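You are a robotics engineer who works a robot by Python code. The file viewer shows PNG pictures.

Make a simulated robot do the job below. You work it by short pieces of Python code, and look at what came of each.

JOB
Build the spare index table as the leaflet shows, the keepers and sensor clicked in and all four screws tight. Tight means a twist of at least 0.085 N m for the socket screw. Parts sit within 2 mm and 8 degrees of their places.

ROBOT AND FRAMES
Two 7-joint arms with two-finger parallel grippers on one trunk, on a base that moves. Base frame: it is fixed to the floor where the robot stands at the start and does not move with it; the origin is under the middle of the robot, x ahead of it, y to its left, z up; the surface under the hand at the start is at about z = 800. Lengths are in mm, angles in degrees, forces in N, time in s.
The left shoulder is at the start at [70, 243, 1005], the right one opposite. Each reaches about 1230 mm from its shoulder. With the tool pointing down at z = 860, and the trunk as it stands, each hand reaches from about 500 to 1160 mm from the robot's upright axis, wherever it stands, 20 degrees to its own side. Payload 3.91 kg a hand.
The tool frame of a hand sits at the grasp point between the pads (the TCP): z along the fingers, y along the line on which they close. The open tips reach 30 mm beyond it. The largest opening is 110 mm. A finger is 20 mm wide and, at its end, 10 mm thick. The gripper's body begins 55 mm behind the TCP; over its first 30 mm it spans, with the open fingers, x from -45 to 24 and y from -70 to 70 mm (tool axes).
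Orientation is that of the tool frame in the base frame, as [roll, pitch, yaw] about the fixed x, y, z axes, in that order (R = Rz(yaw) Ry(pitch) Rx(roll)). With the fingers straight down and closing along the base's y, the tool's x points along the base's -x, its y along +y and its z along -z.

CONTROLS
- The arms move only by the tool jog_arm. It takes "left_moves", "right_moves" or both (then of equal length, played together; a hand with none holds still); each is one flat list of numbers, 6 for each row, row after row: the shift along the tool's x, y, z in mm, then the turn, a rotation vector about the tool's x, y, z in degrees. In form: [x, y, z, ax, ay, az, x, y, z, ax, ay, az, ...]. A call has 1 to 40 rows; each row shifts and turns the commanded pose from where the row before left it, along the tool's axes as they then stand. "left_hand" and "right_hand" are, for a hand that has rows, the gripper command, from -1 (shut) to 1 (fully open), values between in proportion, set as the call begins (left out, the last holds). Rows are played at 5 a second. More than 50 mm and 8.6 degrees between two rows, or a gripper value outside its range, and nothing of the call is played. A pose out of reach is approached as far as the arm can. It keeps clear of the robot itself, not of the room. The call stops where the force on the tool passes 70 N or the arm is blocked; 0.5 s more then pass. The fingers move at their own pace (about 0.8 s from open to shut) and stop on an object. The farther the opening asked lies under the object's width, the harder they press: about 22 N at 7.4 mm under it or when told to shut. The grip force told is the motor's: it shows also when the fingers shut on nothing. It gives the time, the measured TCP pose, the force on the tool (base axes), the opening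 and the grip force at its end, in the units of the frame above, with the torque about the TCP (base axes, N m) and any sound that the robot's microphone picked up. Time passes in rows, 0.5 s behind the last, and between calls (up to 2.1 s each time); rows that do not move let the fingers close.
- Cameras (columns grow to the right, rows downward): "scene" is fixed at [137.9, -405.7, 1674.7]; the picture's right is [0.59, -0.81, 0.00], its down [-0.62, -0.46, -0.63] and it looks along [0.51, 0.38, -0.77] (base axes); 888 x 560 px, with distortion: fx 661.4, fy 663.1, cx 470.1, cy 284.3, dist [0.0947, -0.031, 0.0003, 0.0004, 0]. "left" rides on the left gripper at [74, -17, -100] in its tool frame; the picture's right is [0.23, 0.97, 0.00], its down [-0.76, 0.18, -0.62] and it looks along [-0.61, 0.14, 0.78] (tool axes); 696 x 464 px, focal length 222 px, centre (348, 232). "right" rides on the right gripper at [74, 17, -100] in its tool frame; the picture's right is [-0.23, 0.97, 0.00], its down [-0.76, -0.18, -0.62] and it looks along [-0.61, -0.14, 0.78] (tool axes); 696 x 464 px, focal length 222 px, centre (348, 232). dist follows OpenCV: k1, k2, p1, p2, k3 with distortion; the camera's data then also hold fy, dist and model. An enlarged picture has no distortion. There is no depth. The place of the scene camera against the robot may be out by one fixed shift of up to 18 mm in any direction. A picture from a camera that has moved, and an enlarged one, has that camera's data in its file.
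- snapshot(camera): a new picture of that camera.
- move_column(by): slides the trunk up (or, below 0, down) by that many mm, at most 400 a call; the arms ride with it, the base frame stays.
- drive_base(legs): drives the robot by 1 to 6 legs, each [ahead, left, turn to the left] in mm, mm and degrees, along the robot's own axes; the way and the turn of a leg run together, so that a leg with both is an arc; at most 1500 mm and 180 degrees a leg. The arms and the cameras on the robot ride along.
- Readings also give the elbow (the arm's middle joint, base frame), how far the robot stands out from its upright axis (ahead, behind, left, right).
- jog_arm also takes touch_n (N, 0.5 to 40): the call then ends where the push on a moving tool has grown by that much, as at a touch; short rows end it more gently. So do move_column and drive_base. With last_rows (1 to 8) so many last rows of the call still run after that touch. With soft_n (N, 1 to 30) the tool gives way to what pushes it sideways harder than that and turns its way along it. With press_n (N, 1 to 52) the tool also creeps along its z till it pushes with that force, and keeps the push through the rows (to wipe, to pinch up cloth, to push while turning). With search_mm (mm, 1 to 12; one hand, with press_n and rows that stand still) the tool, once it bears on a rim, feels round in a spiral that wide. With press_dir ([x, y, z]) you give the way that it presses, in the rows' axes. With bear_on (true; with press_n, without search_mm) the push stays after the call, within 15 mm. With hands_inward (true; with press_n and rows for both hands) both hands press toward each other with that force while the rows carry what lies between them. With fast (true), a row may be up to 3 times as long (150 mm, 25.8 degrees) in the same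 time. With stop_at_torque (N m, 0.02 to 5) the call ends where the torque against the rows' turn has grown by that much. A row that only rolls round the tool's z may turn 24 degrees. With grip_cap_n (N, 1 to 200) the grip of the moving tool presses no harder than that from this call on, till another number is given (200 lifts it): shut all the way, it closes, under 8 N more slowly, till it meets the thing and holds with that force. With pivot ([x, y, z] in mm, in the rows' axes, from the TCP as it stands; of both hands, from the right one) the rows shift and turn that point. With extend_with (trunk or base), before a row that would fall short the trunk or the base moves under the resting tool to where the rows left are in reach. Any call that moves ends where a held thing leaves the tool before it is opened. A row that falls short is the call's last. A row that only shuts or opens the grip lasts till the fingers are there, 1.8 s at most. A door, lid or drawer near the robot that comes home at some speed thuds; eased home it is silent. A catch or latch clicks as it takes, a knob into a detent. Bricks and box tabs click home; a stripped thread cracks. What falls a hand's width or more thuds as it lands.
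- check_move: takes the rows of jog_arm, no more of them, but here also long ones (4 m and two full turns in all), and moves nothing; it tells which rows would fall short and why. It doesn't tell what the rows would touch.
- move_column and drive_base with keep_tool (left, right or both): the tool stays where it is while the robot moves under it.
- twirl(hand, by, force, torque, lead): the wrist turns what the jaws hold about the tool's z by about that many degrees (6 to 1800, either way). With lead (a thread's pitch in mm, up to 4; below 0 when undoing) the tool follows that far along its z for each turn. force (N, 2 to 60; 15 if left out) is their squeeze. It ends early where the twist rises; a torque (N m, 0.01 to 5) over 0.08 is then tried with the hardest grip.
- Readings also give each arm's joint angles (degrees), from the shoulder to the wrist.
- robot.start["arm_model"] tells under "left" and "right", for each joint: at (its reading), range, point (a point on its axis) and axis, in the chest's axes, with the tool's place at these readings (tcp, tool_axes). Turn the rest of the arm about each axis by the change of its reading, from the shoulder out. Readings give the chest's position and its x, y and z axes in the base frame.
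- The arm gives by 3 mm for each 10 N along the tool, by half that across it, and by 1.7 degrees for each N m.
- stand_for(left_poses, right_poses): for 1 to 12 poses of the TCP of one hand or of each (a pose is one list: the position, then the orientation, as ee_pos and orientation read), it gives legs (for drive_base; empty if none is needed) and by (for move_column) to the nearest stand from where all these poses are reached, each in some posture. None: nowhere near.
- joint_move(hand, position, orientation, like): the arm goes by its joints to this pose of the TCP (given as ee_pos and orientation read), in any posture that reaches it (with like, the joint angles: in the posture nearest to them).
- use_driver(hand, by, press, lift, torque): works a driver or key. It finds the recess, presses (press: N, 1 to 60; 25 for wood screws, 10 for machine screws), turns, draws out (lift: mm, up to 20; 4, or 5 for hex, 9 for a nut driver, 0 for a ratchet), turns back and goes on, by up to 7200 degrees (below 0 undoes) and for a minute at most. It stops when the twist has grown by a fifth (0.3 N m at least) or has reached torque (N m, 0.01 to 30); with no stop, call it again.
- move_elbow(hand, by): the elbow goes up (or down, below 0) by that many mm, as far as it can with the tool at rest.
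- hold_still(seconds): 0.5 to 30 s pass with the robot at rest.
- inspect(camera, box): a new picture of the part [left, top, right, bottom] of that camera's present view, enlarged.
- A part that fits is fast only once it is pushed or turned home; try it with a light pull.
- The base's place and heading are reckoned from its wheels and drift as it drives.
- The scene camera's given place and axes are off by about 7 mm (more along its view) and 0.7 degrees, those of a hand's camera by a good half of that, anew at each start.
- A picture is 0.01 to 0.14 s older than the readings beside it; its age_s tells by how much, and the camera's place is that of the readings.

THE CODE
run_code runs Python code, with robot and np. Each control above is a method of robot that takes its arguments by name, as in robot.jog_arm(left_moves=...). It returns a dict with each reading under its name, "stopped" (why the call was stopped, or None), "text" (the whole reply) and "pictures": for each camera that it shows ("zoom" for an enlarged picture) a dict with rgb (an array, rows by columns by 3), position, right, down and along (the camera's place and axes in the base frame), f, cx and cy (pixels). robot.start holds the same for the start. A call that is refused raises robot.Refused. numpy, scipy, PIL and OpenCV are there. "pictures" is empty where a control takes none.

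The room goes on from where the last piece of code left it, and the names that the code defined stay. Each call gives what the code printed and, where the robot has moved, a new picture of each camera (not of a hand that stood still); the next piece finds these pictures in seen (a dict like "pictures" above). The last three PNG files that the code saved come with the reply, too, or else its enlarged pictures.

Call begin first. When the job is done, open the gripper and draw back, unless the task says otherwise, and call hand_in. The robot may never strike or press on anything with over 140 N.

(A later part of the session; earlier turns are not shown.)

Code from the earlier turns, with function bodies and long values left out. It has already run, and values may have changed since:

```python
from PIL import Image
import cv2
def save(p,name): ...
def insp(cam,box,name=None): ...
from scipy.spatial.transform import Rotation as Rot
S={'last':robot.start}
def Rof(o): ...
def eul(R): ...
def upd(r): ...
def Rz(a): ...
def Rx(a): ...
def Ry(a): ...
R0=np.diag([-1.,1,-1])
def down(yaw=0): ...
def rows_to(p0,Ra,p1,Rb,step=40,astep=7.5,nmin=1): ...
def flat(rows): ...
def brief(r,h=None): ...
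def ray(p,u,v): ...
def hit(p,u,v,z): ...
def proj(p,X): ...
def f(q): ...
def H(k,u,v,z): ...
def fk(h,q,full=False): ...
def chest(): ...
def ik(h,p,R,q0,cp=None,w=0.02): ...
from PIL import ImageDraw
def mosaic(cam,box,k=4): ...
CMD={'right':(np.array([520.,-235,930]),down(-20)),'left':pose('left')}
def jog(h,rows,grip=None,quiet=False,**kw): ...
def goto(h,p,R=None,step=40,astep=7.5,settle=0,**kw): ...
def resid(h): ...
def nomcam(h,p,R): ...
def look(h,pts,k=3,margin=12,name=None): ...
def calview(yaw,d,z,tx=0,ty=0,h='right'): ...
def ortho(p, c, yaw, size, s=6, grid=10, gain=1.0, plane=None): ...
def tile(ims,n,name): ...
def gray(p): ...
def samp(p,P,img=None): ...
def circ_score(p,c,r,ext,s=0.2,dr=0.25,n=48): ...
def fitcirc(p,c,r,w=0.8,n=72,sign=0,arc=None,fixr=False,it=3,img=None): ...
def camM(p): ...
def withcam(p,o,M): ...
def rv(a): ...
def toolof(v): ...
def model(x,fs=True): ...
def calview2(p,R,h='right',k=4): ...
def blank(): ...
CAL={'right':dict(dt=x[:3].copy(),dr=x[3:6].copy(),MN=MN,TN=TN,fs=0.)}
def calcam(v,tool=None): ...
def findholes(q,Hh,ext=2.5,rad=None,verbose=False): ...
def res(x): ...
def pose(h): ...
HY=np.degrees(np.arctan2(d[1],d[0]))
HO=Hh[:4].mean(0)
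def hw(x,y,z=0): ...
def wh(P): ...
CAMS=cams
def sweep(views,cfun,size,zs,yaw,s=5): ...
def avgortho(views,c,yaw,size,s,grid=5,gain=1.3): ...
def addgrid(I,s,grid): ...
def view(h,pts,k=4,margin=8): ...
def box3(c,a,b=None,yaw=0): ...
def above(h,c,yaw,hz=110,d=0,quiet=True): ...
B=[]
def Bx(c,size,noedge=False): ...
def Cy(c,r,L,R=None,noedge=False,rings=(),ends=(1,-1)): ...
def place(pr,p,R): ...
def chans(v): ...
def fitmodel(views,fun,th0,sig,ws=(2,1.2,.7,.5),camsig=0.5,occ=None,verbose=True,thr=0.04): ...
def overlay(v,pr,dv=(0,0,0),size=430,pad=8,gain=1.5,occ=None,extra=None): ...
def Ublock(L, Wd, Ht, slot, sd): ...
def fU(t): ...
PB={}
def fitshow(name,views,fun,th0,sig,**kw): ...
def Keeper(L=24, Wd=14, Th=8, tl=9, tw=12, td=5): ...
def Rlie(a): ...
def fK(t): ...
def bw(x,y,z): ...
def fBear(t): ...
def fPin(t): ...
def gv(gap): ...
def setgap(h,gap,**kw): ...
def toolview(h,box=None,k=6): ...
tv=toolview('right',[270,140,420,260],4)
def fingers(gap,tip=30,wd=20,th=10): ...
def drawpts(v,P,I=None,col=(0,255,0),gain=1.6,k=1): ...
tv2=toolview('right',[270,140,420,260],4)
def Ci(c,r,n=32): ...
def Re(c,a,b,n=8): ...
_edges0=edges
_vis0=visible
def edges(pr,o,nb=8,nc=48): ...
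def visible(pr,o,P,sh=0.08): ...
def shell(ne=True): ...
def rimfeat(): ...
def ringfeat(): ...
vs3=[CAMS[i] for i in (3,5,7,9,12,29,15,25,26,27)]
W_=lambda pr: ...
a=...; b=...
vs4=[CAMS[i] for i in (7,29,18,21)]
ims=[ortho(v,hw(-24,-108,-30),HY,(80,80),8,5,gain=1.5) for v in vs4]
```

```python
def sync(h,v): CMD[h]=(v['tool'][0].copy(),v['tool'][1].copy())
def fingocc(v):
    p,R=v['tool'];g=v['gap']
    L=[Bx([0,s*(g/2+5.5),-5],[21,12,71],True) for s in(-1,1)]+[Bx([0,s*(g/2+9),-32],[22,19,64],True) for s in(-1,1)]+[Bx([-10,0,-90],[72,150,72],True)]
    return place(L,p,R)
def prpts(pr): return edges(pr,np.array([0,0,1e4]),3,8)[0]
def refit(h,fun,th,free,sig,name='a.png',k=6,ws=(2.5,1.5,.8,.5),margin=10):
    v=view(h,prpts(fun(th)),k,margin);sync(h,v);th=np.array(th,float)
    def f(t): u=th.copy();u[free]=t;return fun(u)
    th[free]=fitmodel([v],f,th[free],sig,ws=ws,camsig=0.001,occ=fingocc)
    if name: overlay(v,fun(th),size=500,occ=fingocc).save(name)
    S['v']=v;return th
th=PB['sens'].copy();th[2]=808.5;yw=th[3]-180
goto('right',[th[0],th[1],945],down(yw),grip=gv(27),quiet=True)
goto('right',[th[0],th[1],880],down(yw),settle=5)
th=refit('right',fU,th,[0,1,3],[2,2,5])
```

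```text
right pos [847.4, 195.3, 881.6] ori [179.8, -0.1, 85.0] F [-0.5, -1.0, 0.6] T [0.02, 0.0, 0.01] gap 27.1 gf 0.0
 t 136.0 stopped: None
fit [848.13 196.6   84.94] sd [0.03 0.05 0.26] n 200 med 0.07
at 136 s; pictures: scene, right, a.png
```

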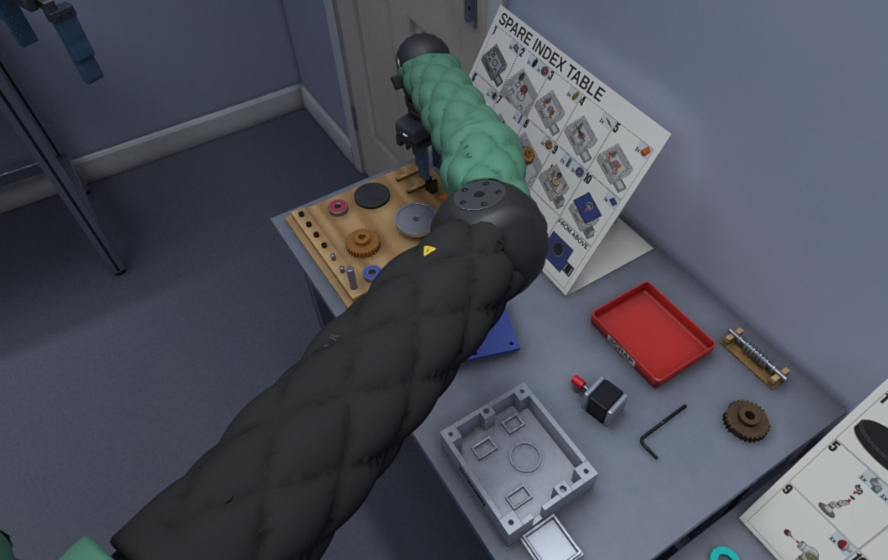

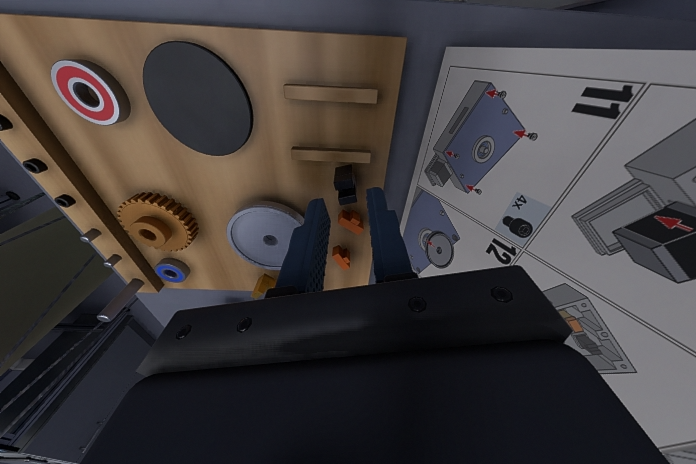

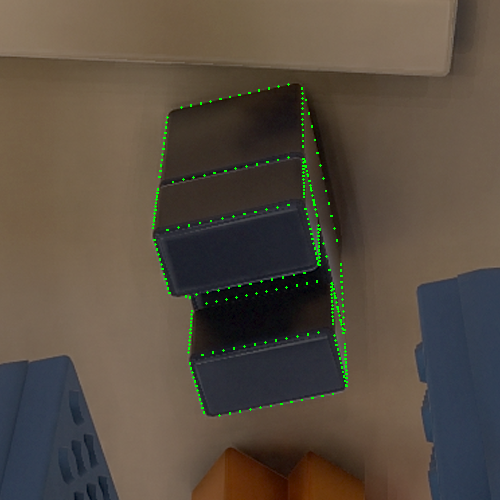

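```python
def grip(h,cap=None,val=-1,n=1):
    kw={} if cap is None else dict(grip_cap_n=cap)
    return jog(h,[[0]*6]*n,grip=val,**kw)
r=goto('right',[th[0],th[1],852.5],down(th[3]-180),step=5,touch_n=4,settle=2)
th=refit('right',fU,th,[0,1,3],[2,2,5],name='a.png');print(CMD['right'][0])
p,R=CMD['right'];print('in tool',R.T@(th[:3]-p))
```

```text
right pos [849.5, 196.7, 853.0] ori [179.8, -0.2, 85.0] F [-0.8, 0.1, 0.3] T [0.01, -0.01, -0.02] gap 27.1 gf 0.1
 t 137.9 stopped: None
fit [849.08 195.83  85.  ] sd [0.03 0.06 0.25] n 193 med 0.07
[848.95 196.12 852.7 ]
in tool [-0.39  0.02 44.2 ]
at 138 s; pictures: scene, right, a.png
```

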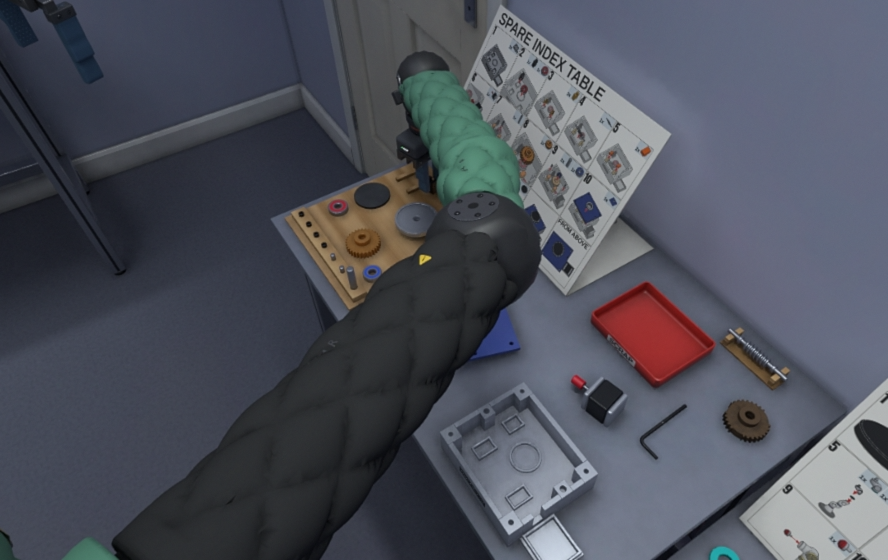

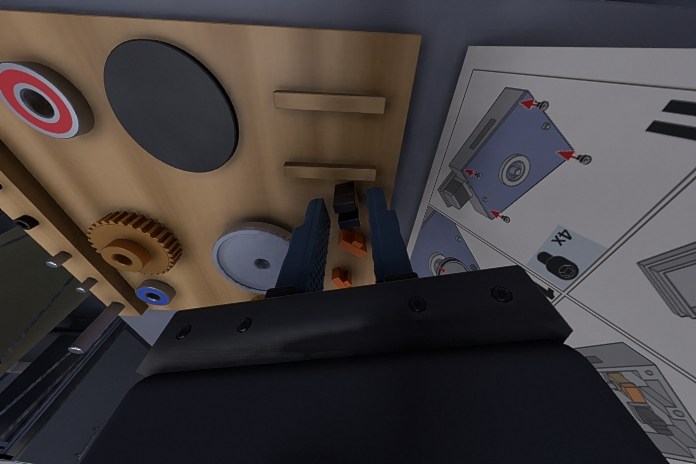

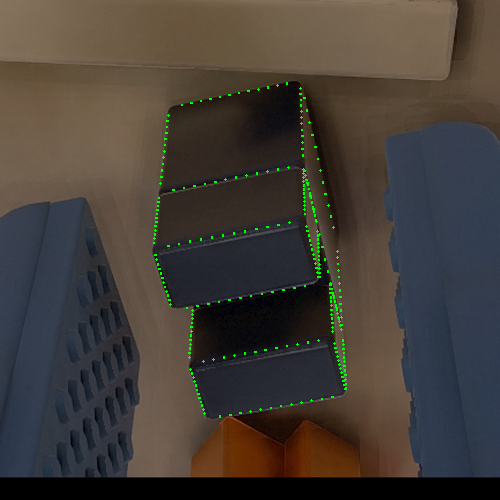

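```python
r=grip('right');r=goto('right',CMD['right'][0]+[0,0,30],step=10,quiet=True);r=goto('right',CMD['right'][0]+[0,0,70])
def inhand(h,pr,p0,Rn,sig=(2,1,.5,1.5,3,1.5),name='a.png',ws=(1.5,.8,.5),v=None):
    if v is None:
        c=CAL[h];cam=dict(position=c['TN']+c['dt'],f=222.35,cx=348,cy=232);cam['right'],cam['down'],cam['along']=(c['MN']@rv(c['dr'])).T
        uv=proj(cam,prpts(place(pr,p0,Rn)));m=10
        v=toolview(h,[uv[:,0].min()-m,uv[:,1].min()-m,uv[:,0].max()+m,uv[:,1].max()+m],6)
    f=lambda t:place(pr,t[:3],rv(t[3:6])@Rn)
    t=fitmodel([v],f,np.r_[p0,0,0,0],sig,ws=ws,camsig=.001,occ=fingocc)
    S['ih']=overlay(v,f(t),size=500,occ=fingocc);S['tv']=v
    if name:S['ih'].save(name)
    return t[:3],rv(t[3:6])@Rn
HFEAT={'f':rimfeat()+ringfeat(),'occ':[]}
def locate(h,k=3,held=None,move_ok=2.0,v=None):
    global HO,HY
    if v is None: v=view(h,[hw(i*72,j*82) for i in(-1,1) for j in(-1,1)],k,3)
    def occ(v): return fingocc(v)+(place([dict(a,ne=True) for a in held[0]],v['tool'][0]+v['tool'][1]@held[1],v['tool'][1]@held[2]) if held else [])
    f=lambda t:place(shell()+HFEAT['f']+HFEAT['occ'],t[:3],Rz(t[3])@rv([t[4],t[5],0]))
    t=fitmodel([v],f,np.r_[HO,HY,0,0],[3,3,2,2,.06,.06],ws=(3,2,1.2,.7,.45),camsig=.001,occ=occ,verbose=False)
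    print('housing seen at offset',t[:3]-HO,'yaw %.2f'%(t[3]-HY),'sd',S['sd'][:4])
    S['hv']=overlay(v,f(t),size=700,pad=3,occ=occ);Rh=Rz(t[3])@rv([t[4],t[5],0])
    if np.linalg.norm(t[:2]-HO[:2])>move_ok or abs(t[3]-HY)>0.35:
        HO=np.r_[t[:2],HO[2]];HY=t[3];print('housing moved ->',HO,HY)
    p,R=v['tool'];D=Rz(HY)@Rh.T;CMD[h]=(HO+D@(p-t[:3]),D@R)
    S['v']=calcam_from(v,CMD[h]);return S['v']
def calcam_from(v,tool):
    c=CAL[v['cam']];p,R=tool;q=withcam(v,p+R@(c['TN']+c['dt']),R@c['MN']@rv(c['dr']));q['tool']=(p,R);return q
def toolfor(ph,Rh_,pp,Rp):
    # tool pose that puts a part (pose pp,Rp in the tool) at ph,Rh_ in the housing frame
    R=Rz(HY)@Rh_@Rp.T;return hw(*ph)-R@pp,R
SENS=Ublock(19.5,13.65,27.5,6.1,9.9)
r=goto('right',hw(30,48,100),down(HY),quiet=True)
pp,Rp=inhand('right',SENS,[-.4,0,44.2],R0)
r=goto('right',*toolfor((30,48,5),np.eye(3),pp,Rp),settle=5)
v=locate('right',held=(SENS,pp,Rp));tile([S['ih'],S['hv']],2,'a.png')
```

```text
right pos [849.4, 196.6, 853.0] ori [179.9, -0.2, 85.0] F [-0.3, 0.2, -0.1] T [0.0, 0.02, 0.0] gap 13.7 gf 21.7
 t 138.4 stopped: None
right pos [846.8, 199.0, 952.1] ori [179.9, -0.2, 85.1] F [0.0, 0.7, -0.3] T [0.0, -0.03, 0.01] gap 13.7 gf 21.8
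 t 140.5 stopped: None
fit [-0.24  0.39 44.18  0.38 -0.29  0.17] sd [0.23 0.24 0.41 0.98 0.34 0.83] n 64 med 0.04
right pos [530.7, -194.5, 899.7] ori [-180.0, -0.5, 158.8] F [-0.6, 0.6, -0.2] T [-0.01, 0.01, -0.02] gap 13.7 gf 21.8
 t 145.1 stopped: None
housing seen at offset [-0.26  0.74 -0.85] yaw -0.02 sd [0.04 0.05 0.09 0.03]
at 145 s; pictures: scene, right, a.png
```

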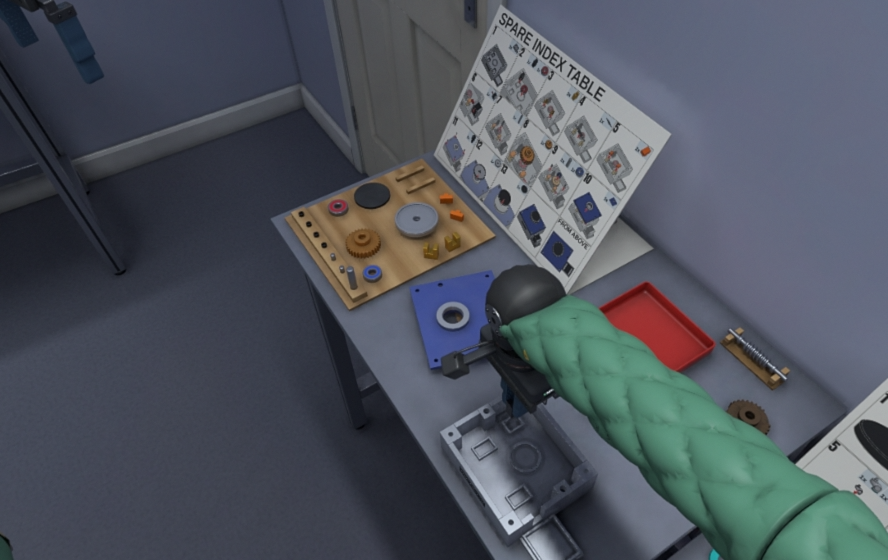

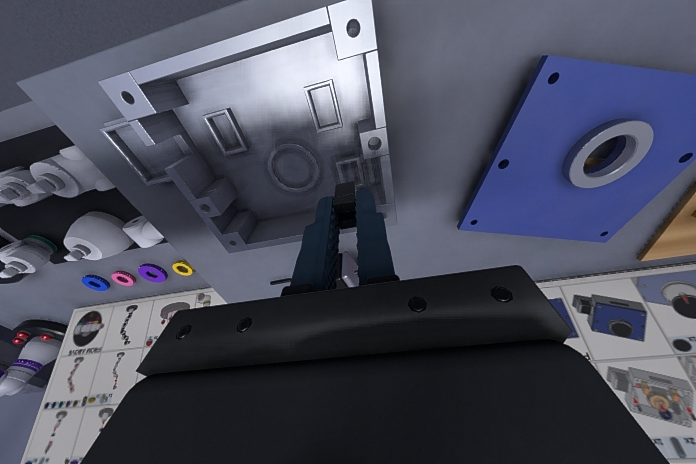

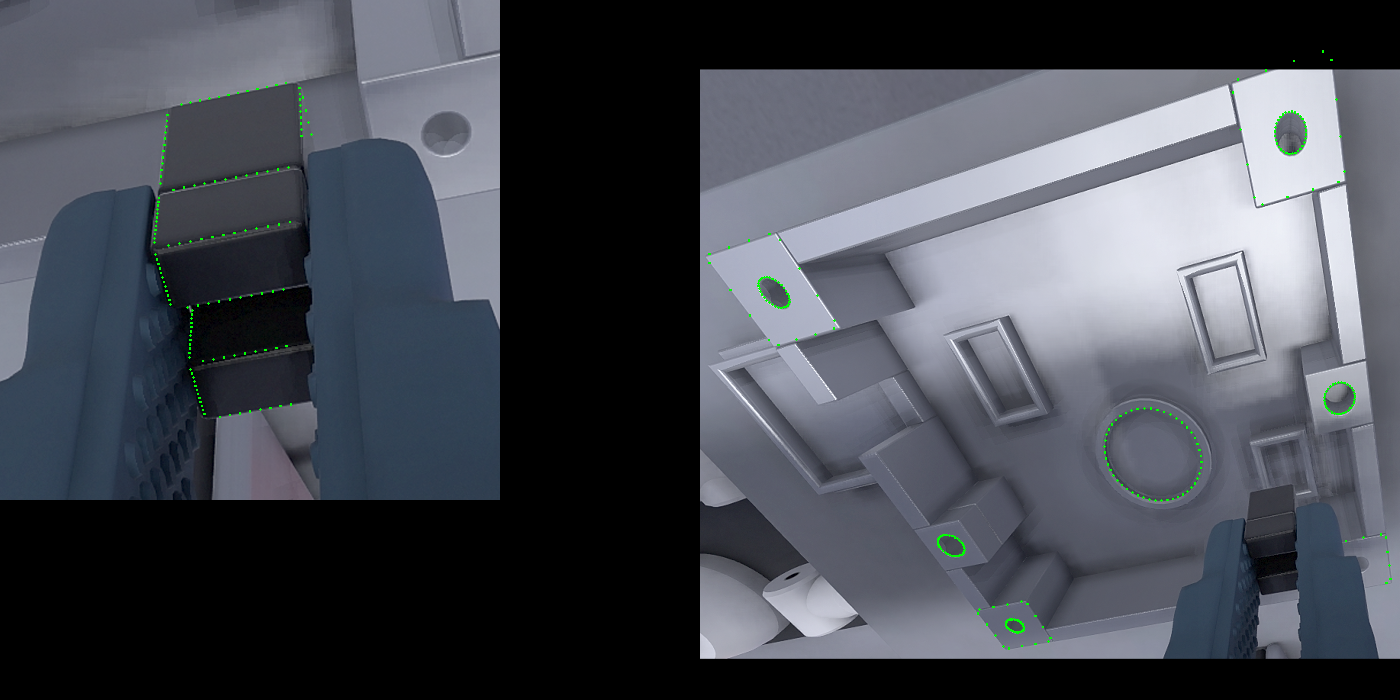

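```python
def partat(h,pp,Rp):
    p,R=CMD[h];Rh_=Rz(HY).T@R@Rp;return wh(p+R@pp),np.degrees(Rot.from_matrix(Rh_).as_rotvec())
print(partat('right',pp,Rp))
Rp=R0.copy()
r=goto('right',*toolfor((30,48,-26.5),np.eye(3),pp,Rp),step=5,touch_n=4,settle=4)
v=locate('right',held=(SENS,pp,Rp));print(partat('right',pp,Rp))
def closeup(h,pr,extra=None,size=700,pad=8,k=6,gain=1.5):
    m=look(h,prpts(pr),k,12);gray(m);q=calcam(m,CMD[h]);S['cu']=q;return overlay(q,pr,size=size,pad=pad,occ=fingocc,extra=extra,gain=gain)
def heldpr(h,pr,pp,Rp): p,R=CMD[h];return place(pr,p+R@pp,R@Rp)
a=closeup('right',heldpr('right',SENS,pp,Rp),extra=edges(W_([Re([30,48,-29],20.6,14.6,30)]),None)[0]);tile([a,S['hv']],2,'a.png')
```

```text
(array([28.68, 46.26,  8.75]), array([-0.39,  0.21, -0.31]))
right pos [532.0, -193.7, 865.0] ori [179.9, 0.2, 158.9] F [-0.4, 0.4, -0.3] T [0.0, 0.02, -0.05] gap 13.7 gf 21.8
 t 147.7 stopped: None
housing seen at offset [ 0.11 -0.09  0.3 ] yaw 0.04 sd [0.04 0.05 0.07 0.03]
(array([ 29.88,  47.92, -26.85]), array([ 0.01, -0.12, -0.11]))
at 148 s; pictures: scene, right, a.png
```

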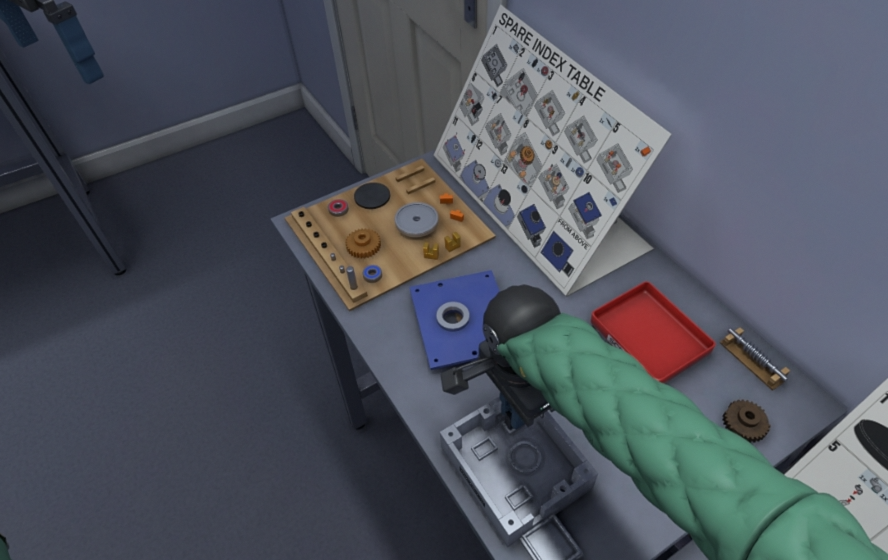

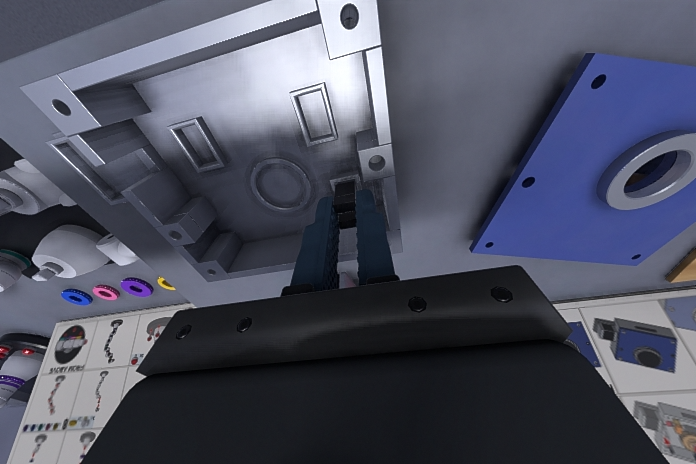

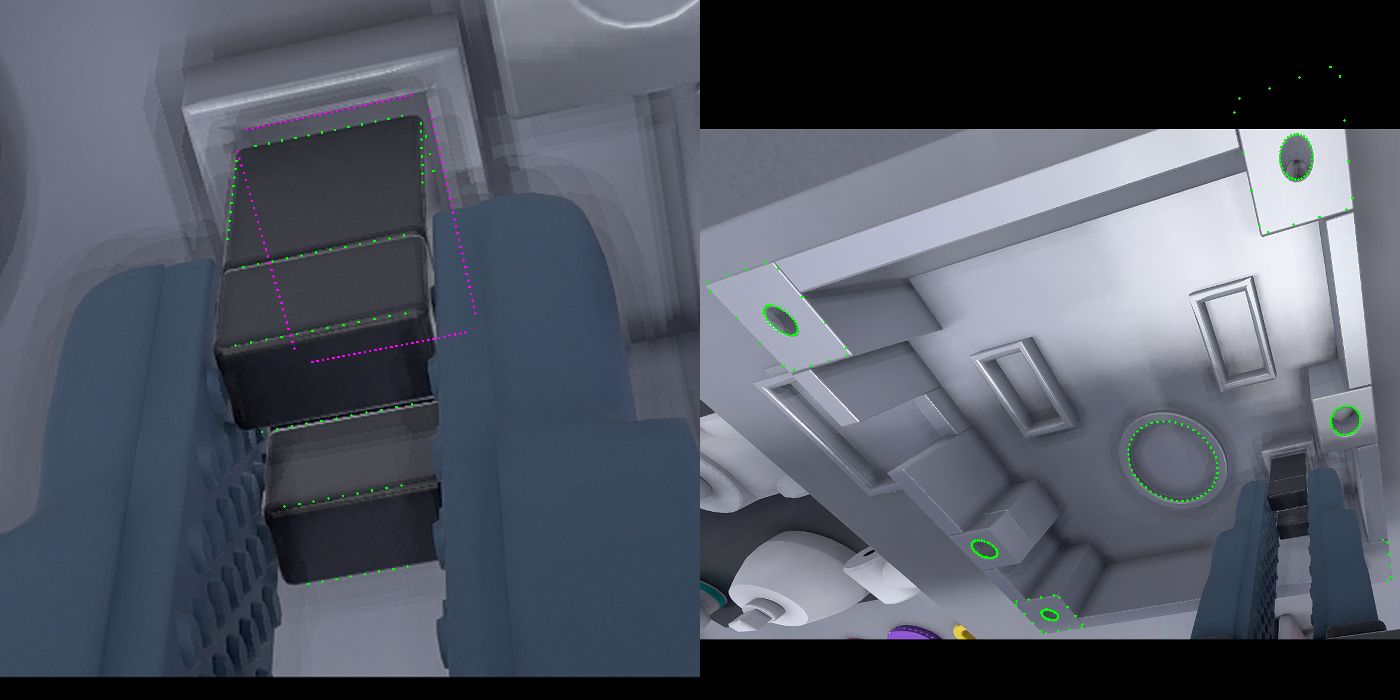

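```python
def extra(r):
    keys=('time_s','left_','right_','trunk','robot x','stands','chest','right joints','left joints')
    t=[l for l in r['text'].split('\n') if l and not l.startswith(keys)]
    if t: print('  >>',' | '.join(t))
def lower(h,d,touch=4,step=1.,dirw=(0,0,-1),**kw):
    p,R=CMD[h];n=int(np.ceil(d/step));v=R.T@np.array(dirw,float)*d/n
    r=jog(h,[list(v)+[0,0,0]]*n,touch_n=touch,**kw);extra(r);return r
r=goto('right',*toolfor((30,48.1,-26.85),np.eye(3),pp,Rp),settle=1,quiet=True)
r=lower('right',10,4);print(partat('right',pp,Rp))
```

```text
right pos [533.5, -192.8, 863.5] ori [179.9, 0.1, 159.5] F [0.1, -0.5, 0.8] T [-0.01, 0.02, 0.02] gap 13.7 gf 22.0
 t 149.5 stopped: stopped in row 4 (right hand): the force on the tool changed by as much as was asked; the commanded pose now lies on the row's line, as far along as the tool got
  >> stopped in row 4 (right hand): the force on the tool changed by as much as was asked; the commanded pose now lies on the row's line, as far along as the tool got
(array([ 30.97,  49.2 , -28.24]), array([ 0.1 , -0.1 ,  0.48]))
at 150 s; pictures: scene
```

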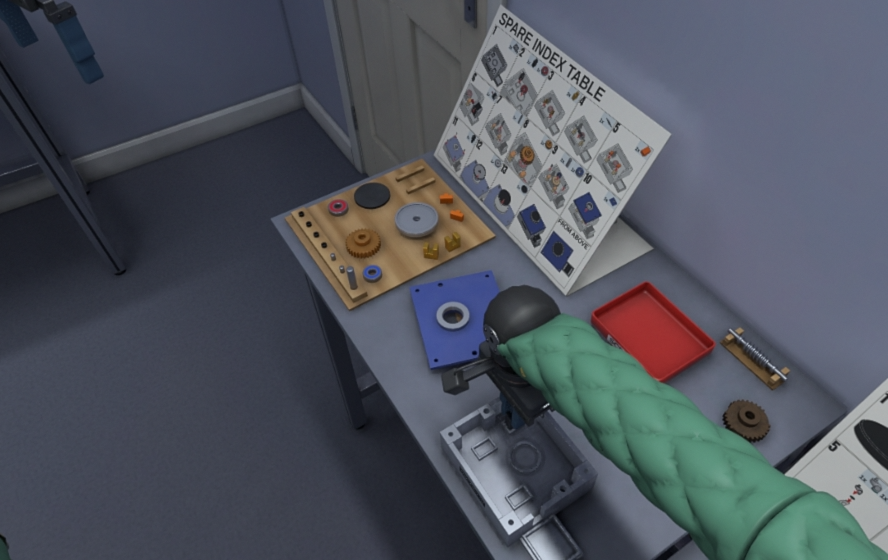

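```python
r=upd(robot.hold_still(seconds=1));brief(r,'right')
v=locate('right',held=(SENS,pp,Rp));print(partat('right',pp,Rp))
a=closeup('right',heldpr('right',SENS,pp,Rp),extra=edges(W_([Re([30,48,-29],20.6,14.6,30)]),None)[0]);tile([a,S['hv']],2,'a.png')
```

```text
right pos [533.1, -192.4, 863.5] ori [180.0, 0.1, 159.5] F [0.2, -0.7, 0.3] T [-0.08, 0.01, -0.04] gap 13.7 gf 22.0
 t 150.5 stopped: None
housing seen at offset [0.33 0.13 0.95] yaw 0.02 sd [0.04 0.05 0.07 0.03]
(array([ 30.37,  48.75, -29.27]), array([-0.09, -0.11,  0.4 ]))
at 151 s; pictures: scene, a.png
```

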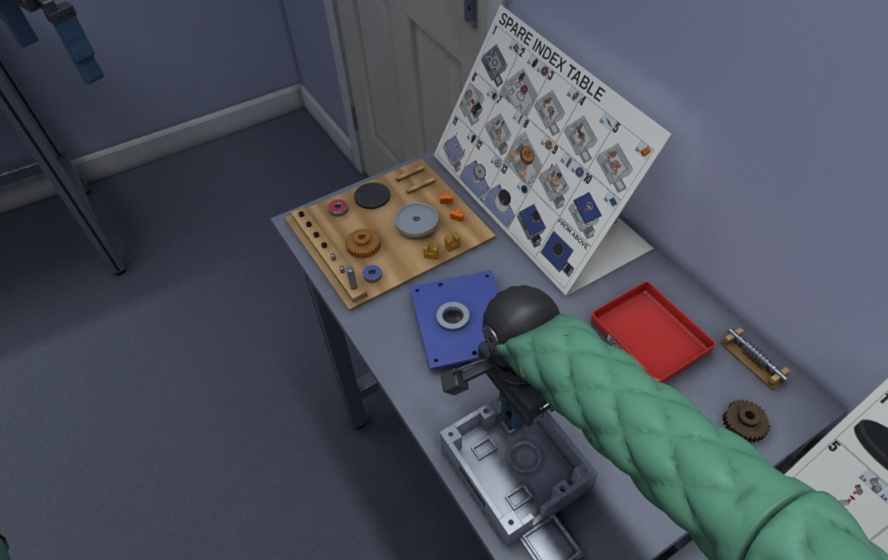

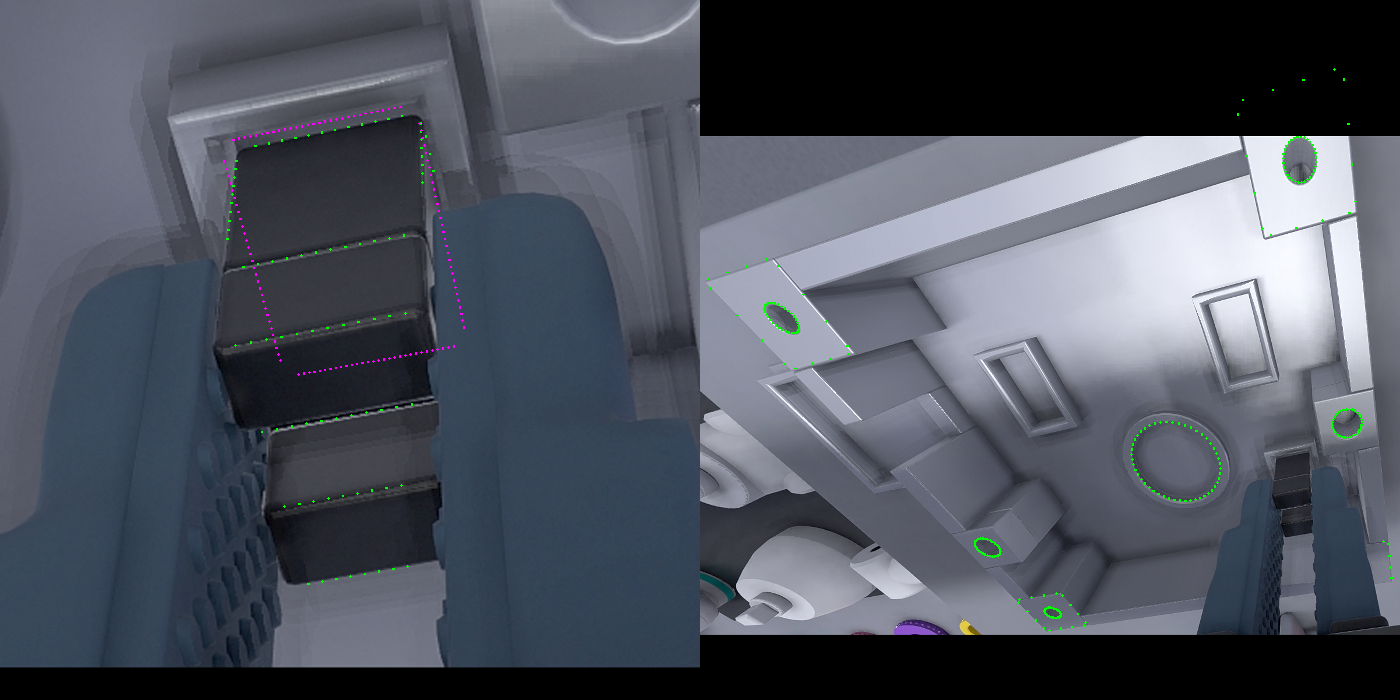

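```python
import io,contextlib
def qlocate(h,**kw):
    with contextlib.redirect_stdout(io.StringIO()): return locate(h,**kw)
def testmove(dh,n=1,settle=3,**kw):
    p,R=CMD['right'];v=R.T@Rz(HY)@np.array(dh,float)/n
    a=partat('right',pp,Rp)
    r=jog('right',[list(v)+[0,0,0]]*n+[[0]*6]*settle,quiet=True,**kw)
    qlocate('right',held=(SENS,pp,Rp),k=2);b=partat('right',pp,Rp)
    print(dh,'moved',b[0]-a[0],'rot',b[1]-a[1],'now',b[0],r['right_contact_force'],r['stopped'])
testmove([0,0,4],2);testmove([0,0,0]);testmove([0,0,0]);testmove([0,-.5,0]);testmove([0,-.5,0]);testmove([0,.5,0]);testmove([-.5,0,0]);testmove([.5,0,0]);testmove([0,0,-1]);testmove([0,0,-1],touch_n=4);testmove([0,0,2]);blank()
```

```text
[0, 0, 4] moved [0.25 0.25 4.16] rot [ 0.16  0.04 -0.02] now [ 30.62  49.   -25.11] [0.0, -0.5, 0.5] None
[0, 0, 0] moved [-0.   -0.01  0.01] rot [-0. -0.  0.] now [ 30.62  48.99 -25.1 ] [-0.8, 0.1, -0.1] None
[0, 0, 0] moved [-0.02  0.   -0.  ] rot [ 0. -0.  0.] now [ 30.6   48.99 -25.1 ] [0.2, 0.8, -0.2] None
[0, -0.5, 0] moved [-0.01  0.   -0.  ] rot [-0. -0.  0.] now [ 30.59  49.   -25.1 ] [-0.5, -0.1, 0.6] None
[0, -0.5, 0] moved [-0.32 -0.83  0.73] rot [-0.01  0.03 -0.01] now [ 30.28  48.16 -24.38] [0.4, 0.9, -0.5] None
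[0, 0.5, 0] moved [-0.48  0.51 -0.45] rot [-0.    0.01 -0.01] now [ 29.79  48.67 -24.83] [0.4, 0.4, -0.4] None
[-0.5, 0, 0] moved [-0.04  0.04  0.  ] rot [0.   0.   0.01] now [ 29.76  48.71 -24.83] [-0.1, -0.4, 0.2] None
[0.5, 0, 0] moved [ 0.01 -0.02 -0.02] rot [-0.  0. -0.] now [ 29.77  48.69 -24.84] [0.5, 0.3, 0.1] None
[0, 0, -1] moved [ 0.16  0.01 -1.18] rot [ 0.03 -0.03  0.01] now [ 29.93  48.71 -26.02] [-0.2, -0.5, -0.2] None
[0, 0, -1] moved [ 0.29 -0.03 -1.38] rot [-0.05  0.01  0.  ] now [ 30.22  48.68 -27.41] [-0.3, -0.1, 0.2] None
[0, 0, 2] moved [ 0.18 -0.01  1.85] rot [ 0.03 -0.03  0.  ] now [ 30.4   48.67 -25.56] [-0.2, 0.1, 0.2] None
at 161 s; pictures: scene, right, n.png
```

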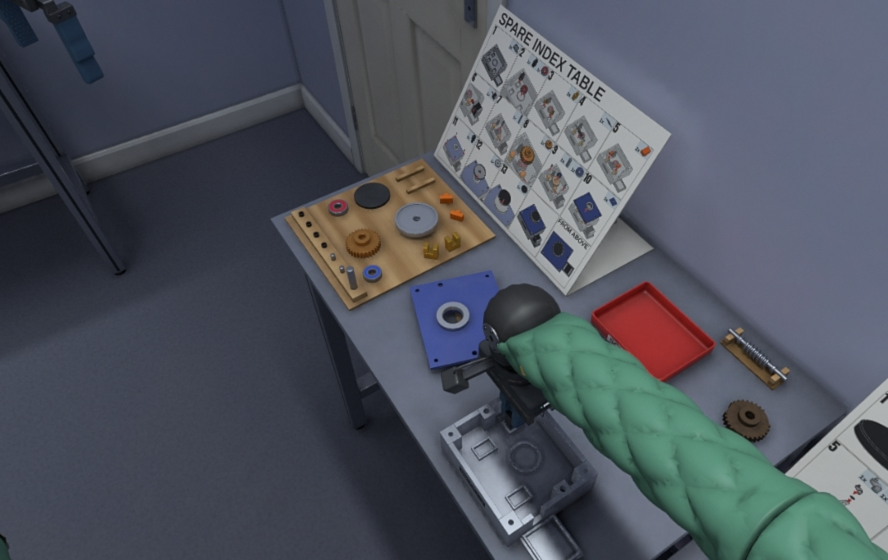

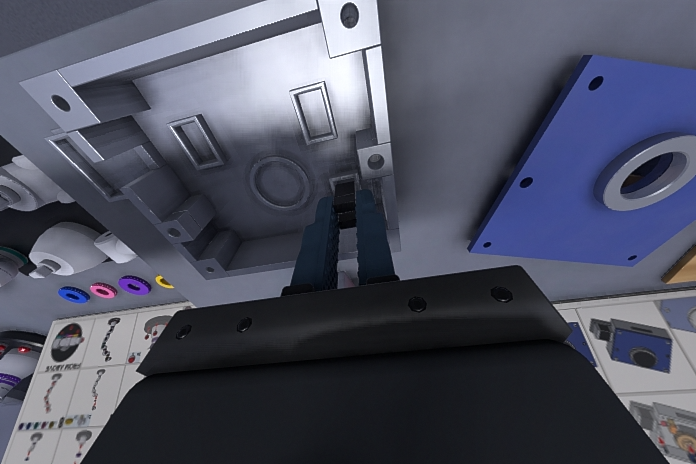

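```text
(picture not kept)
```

```python
def align(h,held,ph,Rh_=np.eye(3),tol=0.22,up=4,tries=6,k=2,atol=0.4):
    pr,pp,Rp=held
    for i in range(tries):
        pt,Rt=toolfor(ph,Rh_,pp,Rp);p0,Ra=CMD[h]
        mid=pt+[0,0,up];rows=rows_to(p0,Ra,mid,Rt,5,3)+[[0]*6]+rows_to(mid,Rt,pt,Rt,1.5)+[[0]*6]*3
        r=jog(h,rows,quiet=True,touch_n=6)
        if r['stopped']: print('align stopped',r['stopped'][:60],r[h+'_contact_force'])
        qlocate(h,held=held,k=k);p,R=CMD[h];e=wh(p+R@pp)-np.array(ph);er=np.degrees(Rot.from_matrix(Rz(HY).T@R@Rp@Rh_.T).as_rotvec())
        print('  align',i,e,er)
        if r['stopped']: return False
        if np.abs(e[:2]).max()<tol and np.abs(er).max()<atol: return True
    return False
held=(SENS,pp,Rp)
ok=align('right',held,(30,48.1,-27.3))
if ok:
    r=lower('right',10,4);qlocate('right',held=held,k=2);print(partat('right',pp,Rp))
blank()
```

```text
align 0 [-0.08  0.07  0.45] [-0.05 -0.07 -0.14]
right pos [533.0, -193.3, 857.9] ori [180.0, -0.1, 159.0] F [-0.5, 1.1, 3.3] T [0.02, 0.05, 0.03] gap 13.7 gf 22.1
 t 164.9 stopped: None
  >> heard: snap
(array([ 30.22,  48.14, -35.25]), array([ 0.03,  0.09, -0.07]))
at 165 s; pictures: scene, right, n.png
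```

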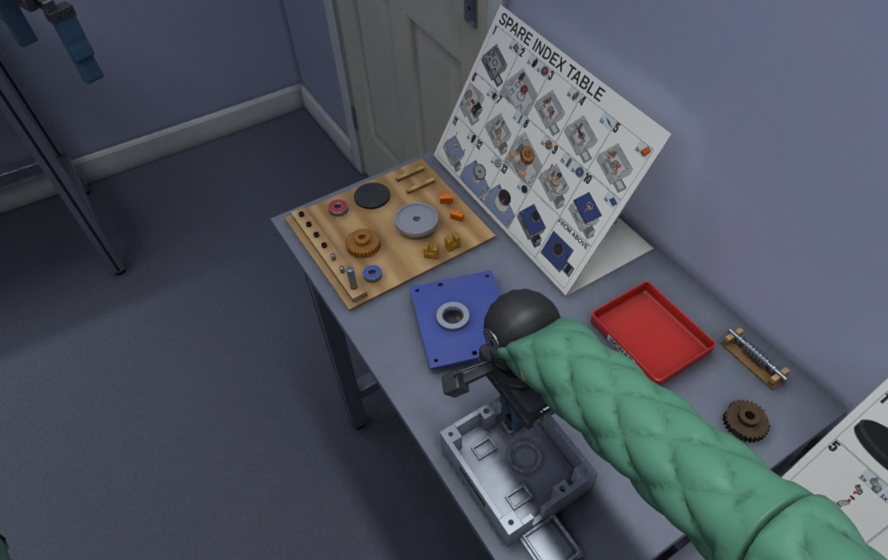

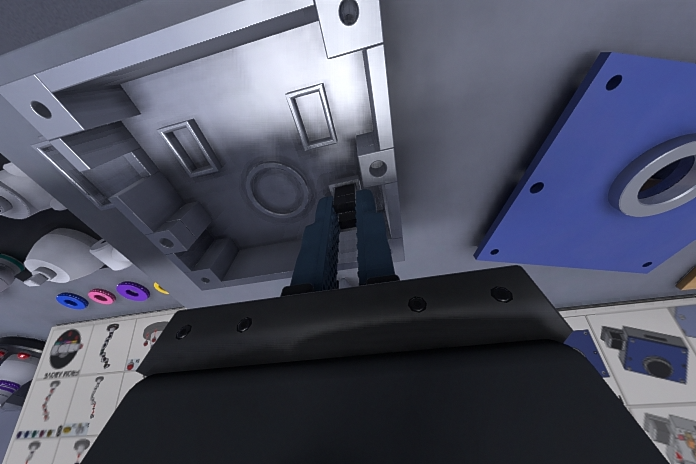

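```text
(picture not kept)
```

```python
def force(h,s=1.):
    r=upd(robot.hold_still(seconds=s));extra(r);print('  F',r[h+'_contact_force'],'T',r[h+'_ft_torque']);return np.array(r[h+'_contact_force'])
r=lower('right',2,8,step=.5);force('right')
for i in range(6):
    r=jog('right',[[0,0,-1,0,0,0]],quiet=True);extra(r);F=force('right',.5)
    if F[2]<-1.5:break
qlocate('right',held=held,k=2);print(partat('right',pp,Rp));blank()
```

```text
right pos [533.0, -193.3, 857.9] ori [180.0, 0.0, 159.0] F [-0.4, -0.8, 8.3] T [0.05, 0.11, 0.04] gap 13.7 gf 22.2
 t 165.8 stopped: None
  F [1.3, -0.1, 8.4] T [0.1, 0.05, 0.02]
  F [1.2, 0.2, 5.8] T [0.08, 0.01, 0.01]
  F [4.8, -0.9, 4.0] T [0.05, -0.04, 0.03]
  F [4.8, 0.0, 0.3] T [0.05, -0.07, -0.01]
  F [4.7, -0.5, -2.5] T [0.08, -0.08, 0.0]
(array([ 30.34,  48.16, -35.39]), array([ 0.09, -0.15, -0.15]))
at 170 s; pictures: scene, n.png
```

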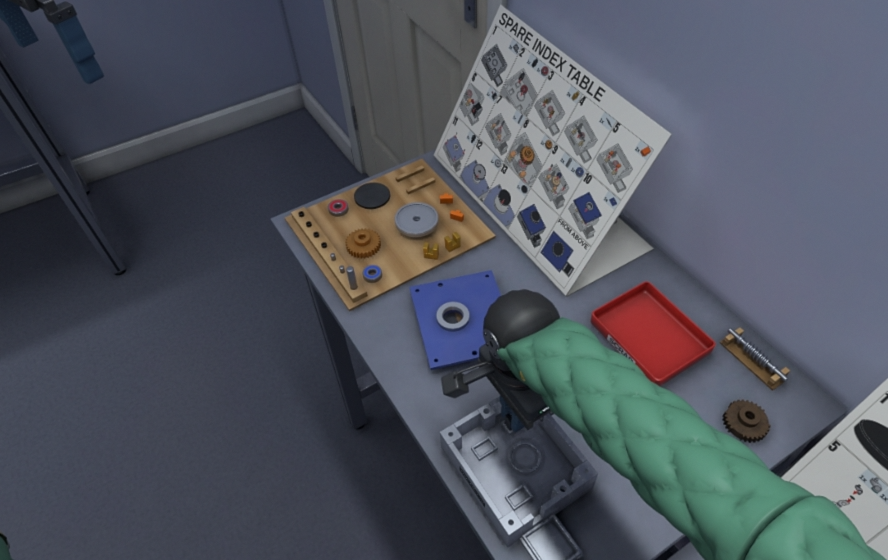

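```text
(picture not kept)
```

```python
def release(h,gap,up=60):
    r=setgap(h,gap);extra(r)
    r=jog(h,[list(CMD[h][1].T@[0,0,5.])+[0,0,0]]*4+[list(CMD[h][1].T@[0,0,(up-20)/2])+[0,0,0]]*2,quiet=True);extra(r);return r
def travel(h,p,R,zs=960,gap=None,settle=6):
    p0,Ra=CMD[h];rows=[];pts=[(np.r_[p0[:2],max(zs,p0[2])],Ra),(np.r_[p[0],p[1],max(zs,p[2])],R),(np.array(p,float),R)]
    for q,Rq in pts:
        if np.linalg.norm(q-p0)>1e-6 or not np.allclose(Ra,Rq): rows+=rows_to(p0,Ra,q,Rq,30 if abs(q[2]-p0[2])<1 else 20,7.5)
        p0,Ra=q,Rq
    rows+=[[0]*6]*settle;kw={} if gap is None else dict(grip=gv(gap))
    while rows:
        n=40 if len(rows)<=40 else 30
        r=jog(h,rows[:n],quiet=True,**kw);rows=rows[n:];extra(r)
        if r['stopped']: break
    brief(r,h);return r
jog('right',[[0,0,1,0,0,0]],quiet=True);release('right',22)
th=PB['red'].copy();th[2]=808.3
travel('right',[th[0],th[1],875],down(HY),gap=47)
th=refit('right',fBear,th,[0,1],[2,2])
r=goto('right',[th[0],th[1],843],down(HY),step=5,touch_n=4,settle=2)
th=refit('right',fBear,th,[0,1],[2,2]);p,R=CMD['right'];print('in tool',R.T@(th[:3]-p))
```

```text
right pos [531.5, -192.4, 855.5] ori [180.0, 0.1, 158.9] F [0.0, -0.3, -0.1] T [0.01, -0.03, 0.03] gap 22.5 gf 0.2
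 t 171.7 stopped: None
right pos [707.6, 304.1, 873.7] ori [-179.7, -0.1, 158.9] F [0.4, -0.6, 0.6] T [0.04, 0.02, -0.02] gap 46.9 gf 0.1
 t 179.9 stopped: None
fit [710.35 302.22] sd [0.04 0.04] n 227 med 0.04
right pos [708.4, 305.0, 842.0] ori [179.9, 0.1, 159.4] F [-1.2, -1.1, -0.3] T [0.02, 0.0, 0.01] gap 46.9 gf 0.1
 t 181.9 stopped: None
fit [709.98 302.29] sd [0.04 0.04] n 228 med 0.04
in tool [-0.46 -0.42 33.84]
at 182 s; pictures: scene, right, a.png
```

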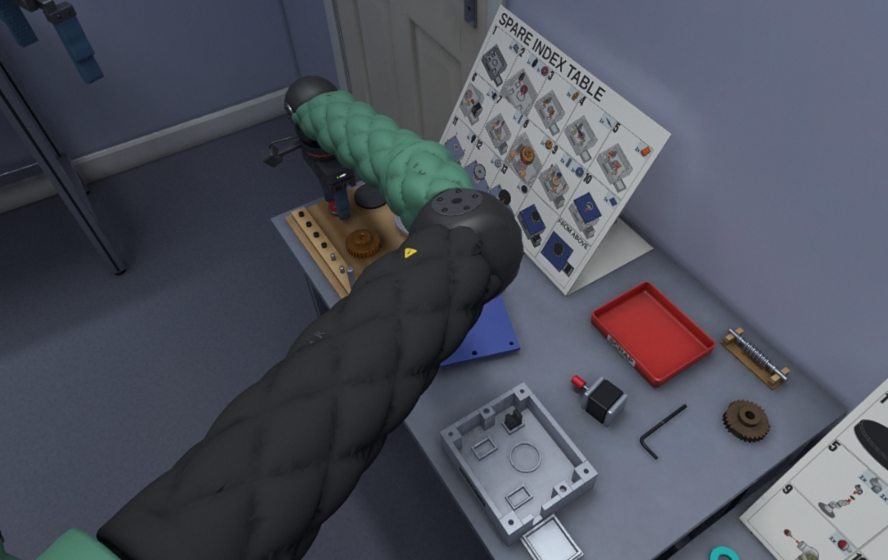

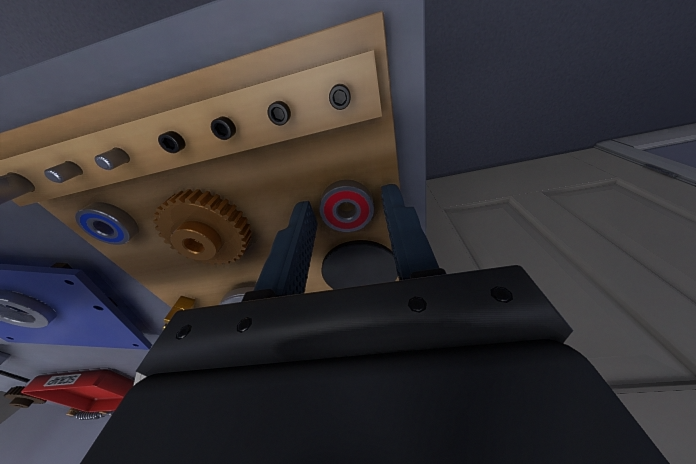

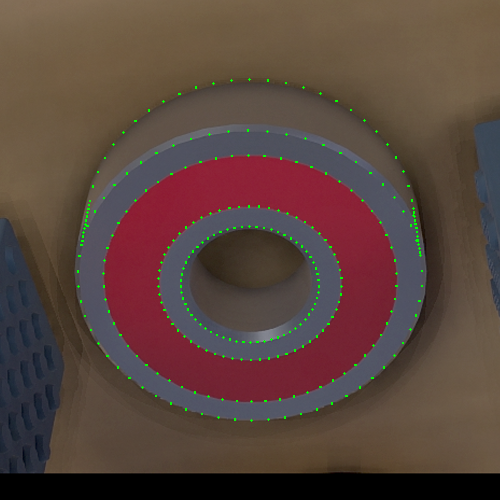

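```python
jog('right',[[0,0,-1.2,0,0,0],[0]*6],quiet=True);r=grip('right')
RED=[Cy([0,0,5.4],17.5,10.8,rings=(7,9.29,14.85))]
travel('right',hw(16,0,40),down(HY),zs=930)
pp,Rp=inhand('right',RED,[-.46,0,35],R0,sig=(2,1,.7,1.5,3,.01));held=(RED,pp,Rp)
locate('right',held=held);print(partat('right',pp,Rp));tile([S['ih'],S['hv']],2,'a.png')
```

```text
right pos [709.3, 303.9, 843.4] ori [-180.0, 0.0, 159.4] F [-0.3, 0.3, -0.6] T [0.0, 0.0, -0.01] gap 35.0 gf 22.2
 t 183.0 stopped: None
right pos [500.6, -233.4, 885.6] ori [179.9, 0.1, 158.9] F [-0.1, 0.2, -0.3] T [0.04, 0.02, 0.0] gap 35.0 gf 21.7
 t 190.5 stopped: None
fit [ 0.09  0.41 35.27 -0.1   0.28  0.  ] sd [0.23 0.1  0.3  0.46 0.39 0.01] n 212 med 0.03
housing seen at offset [0.54 0.5  1.11] yaw 0.01 sd [0.05 0.04 0.07 0.03]
(array([14.72, -0.92,  2.69]), array([ 0.19,  0.21, -0.11]))
at 191 s; pictures: scene, right, a.png
```

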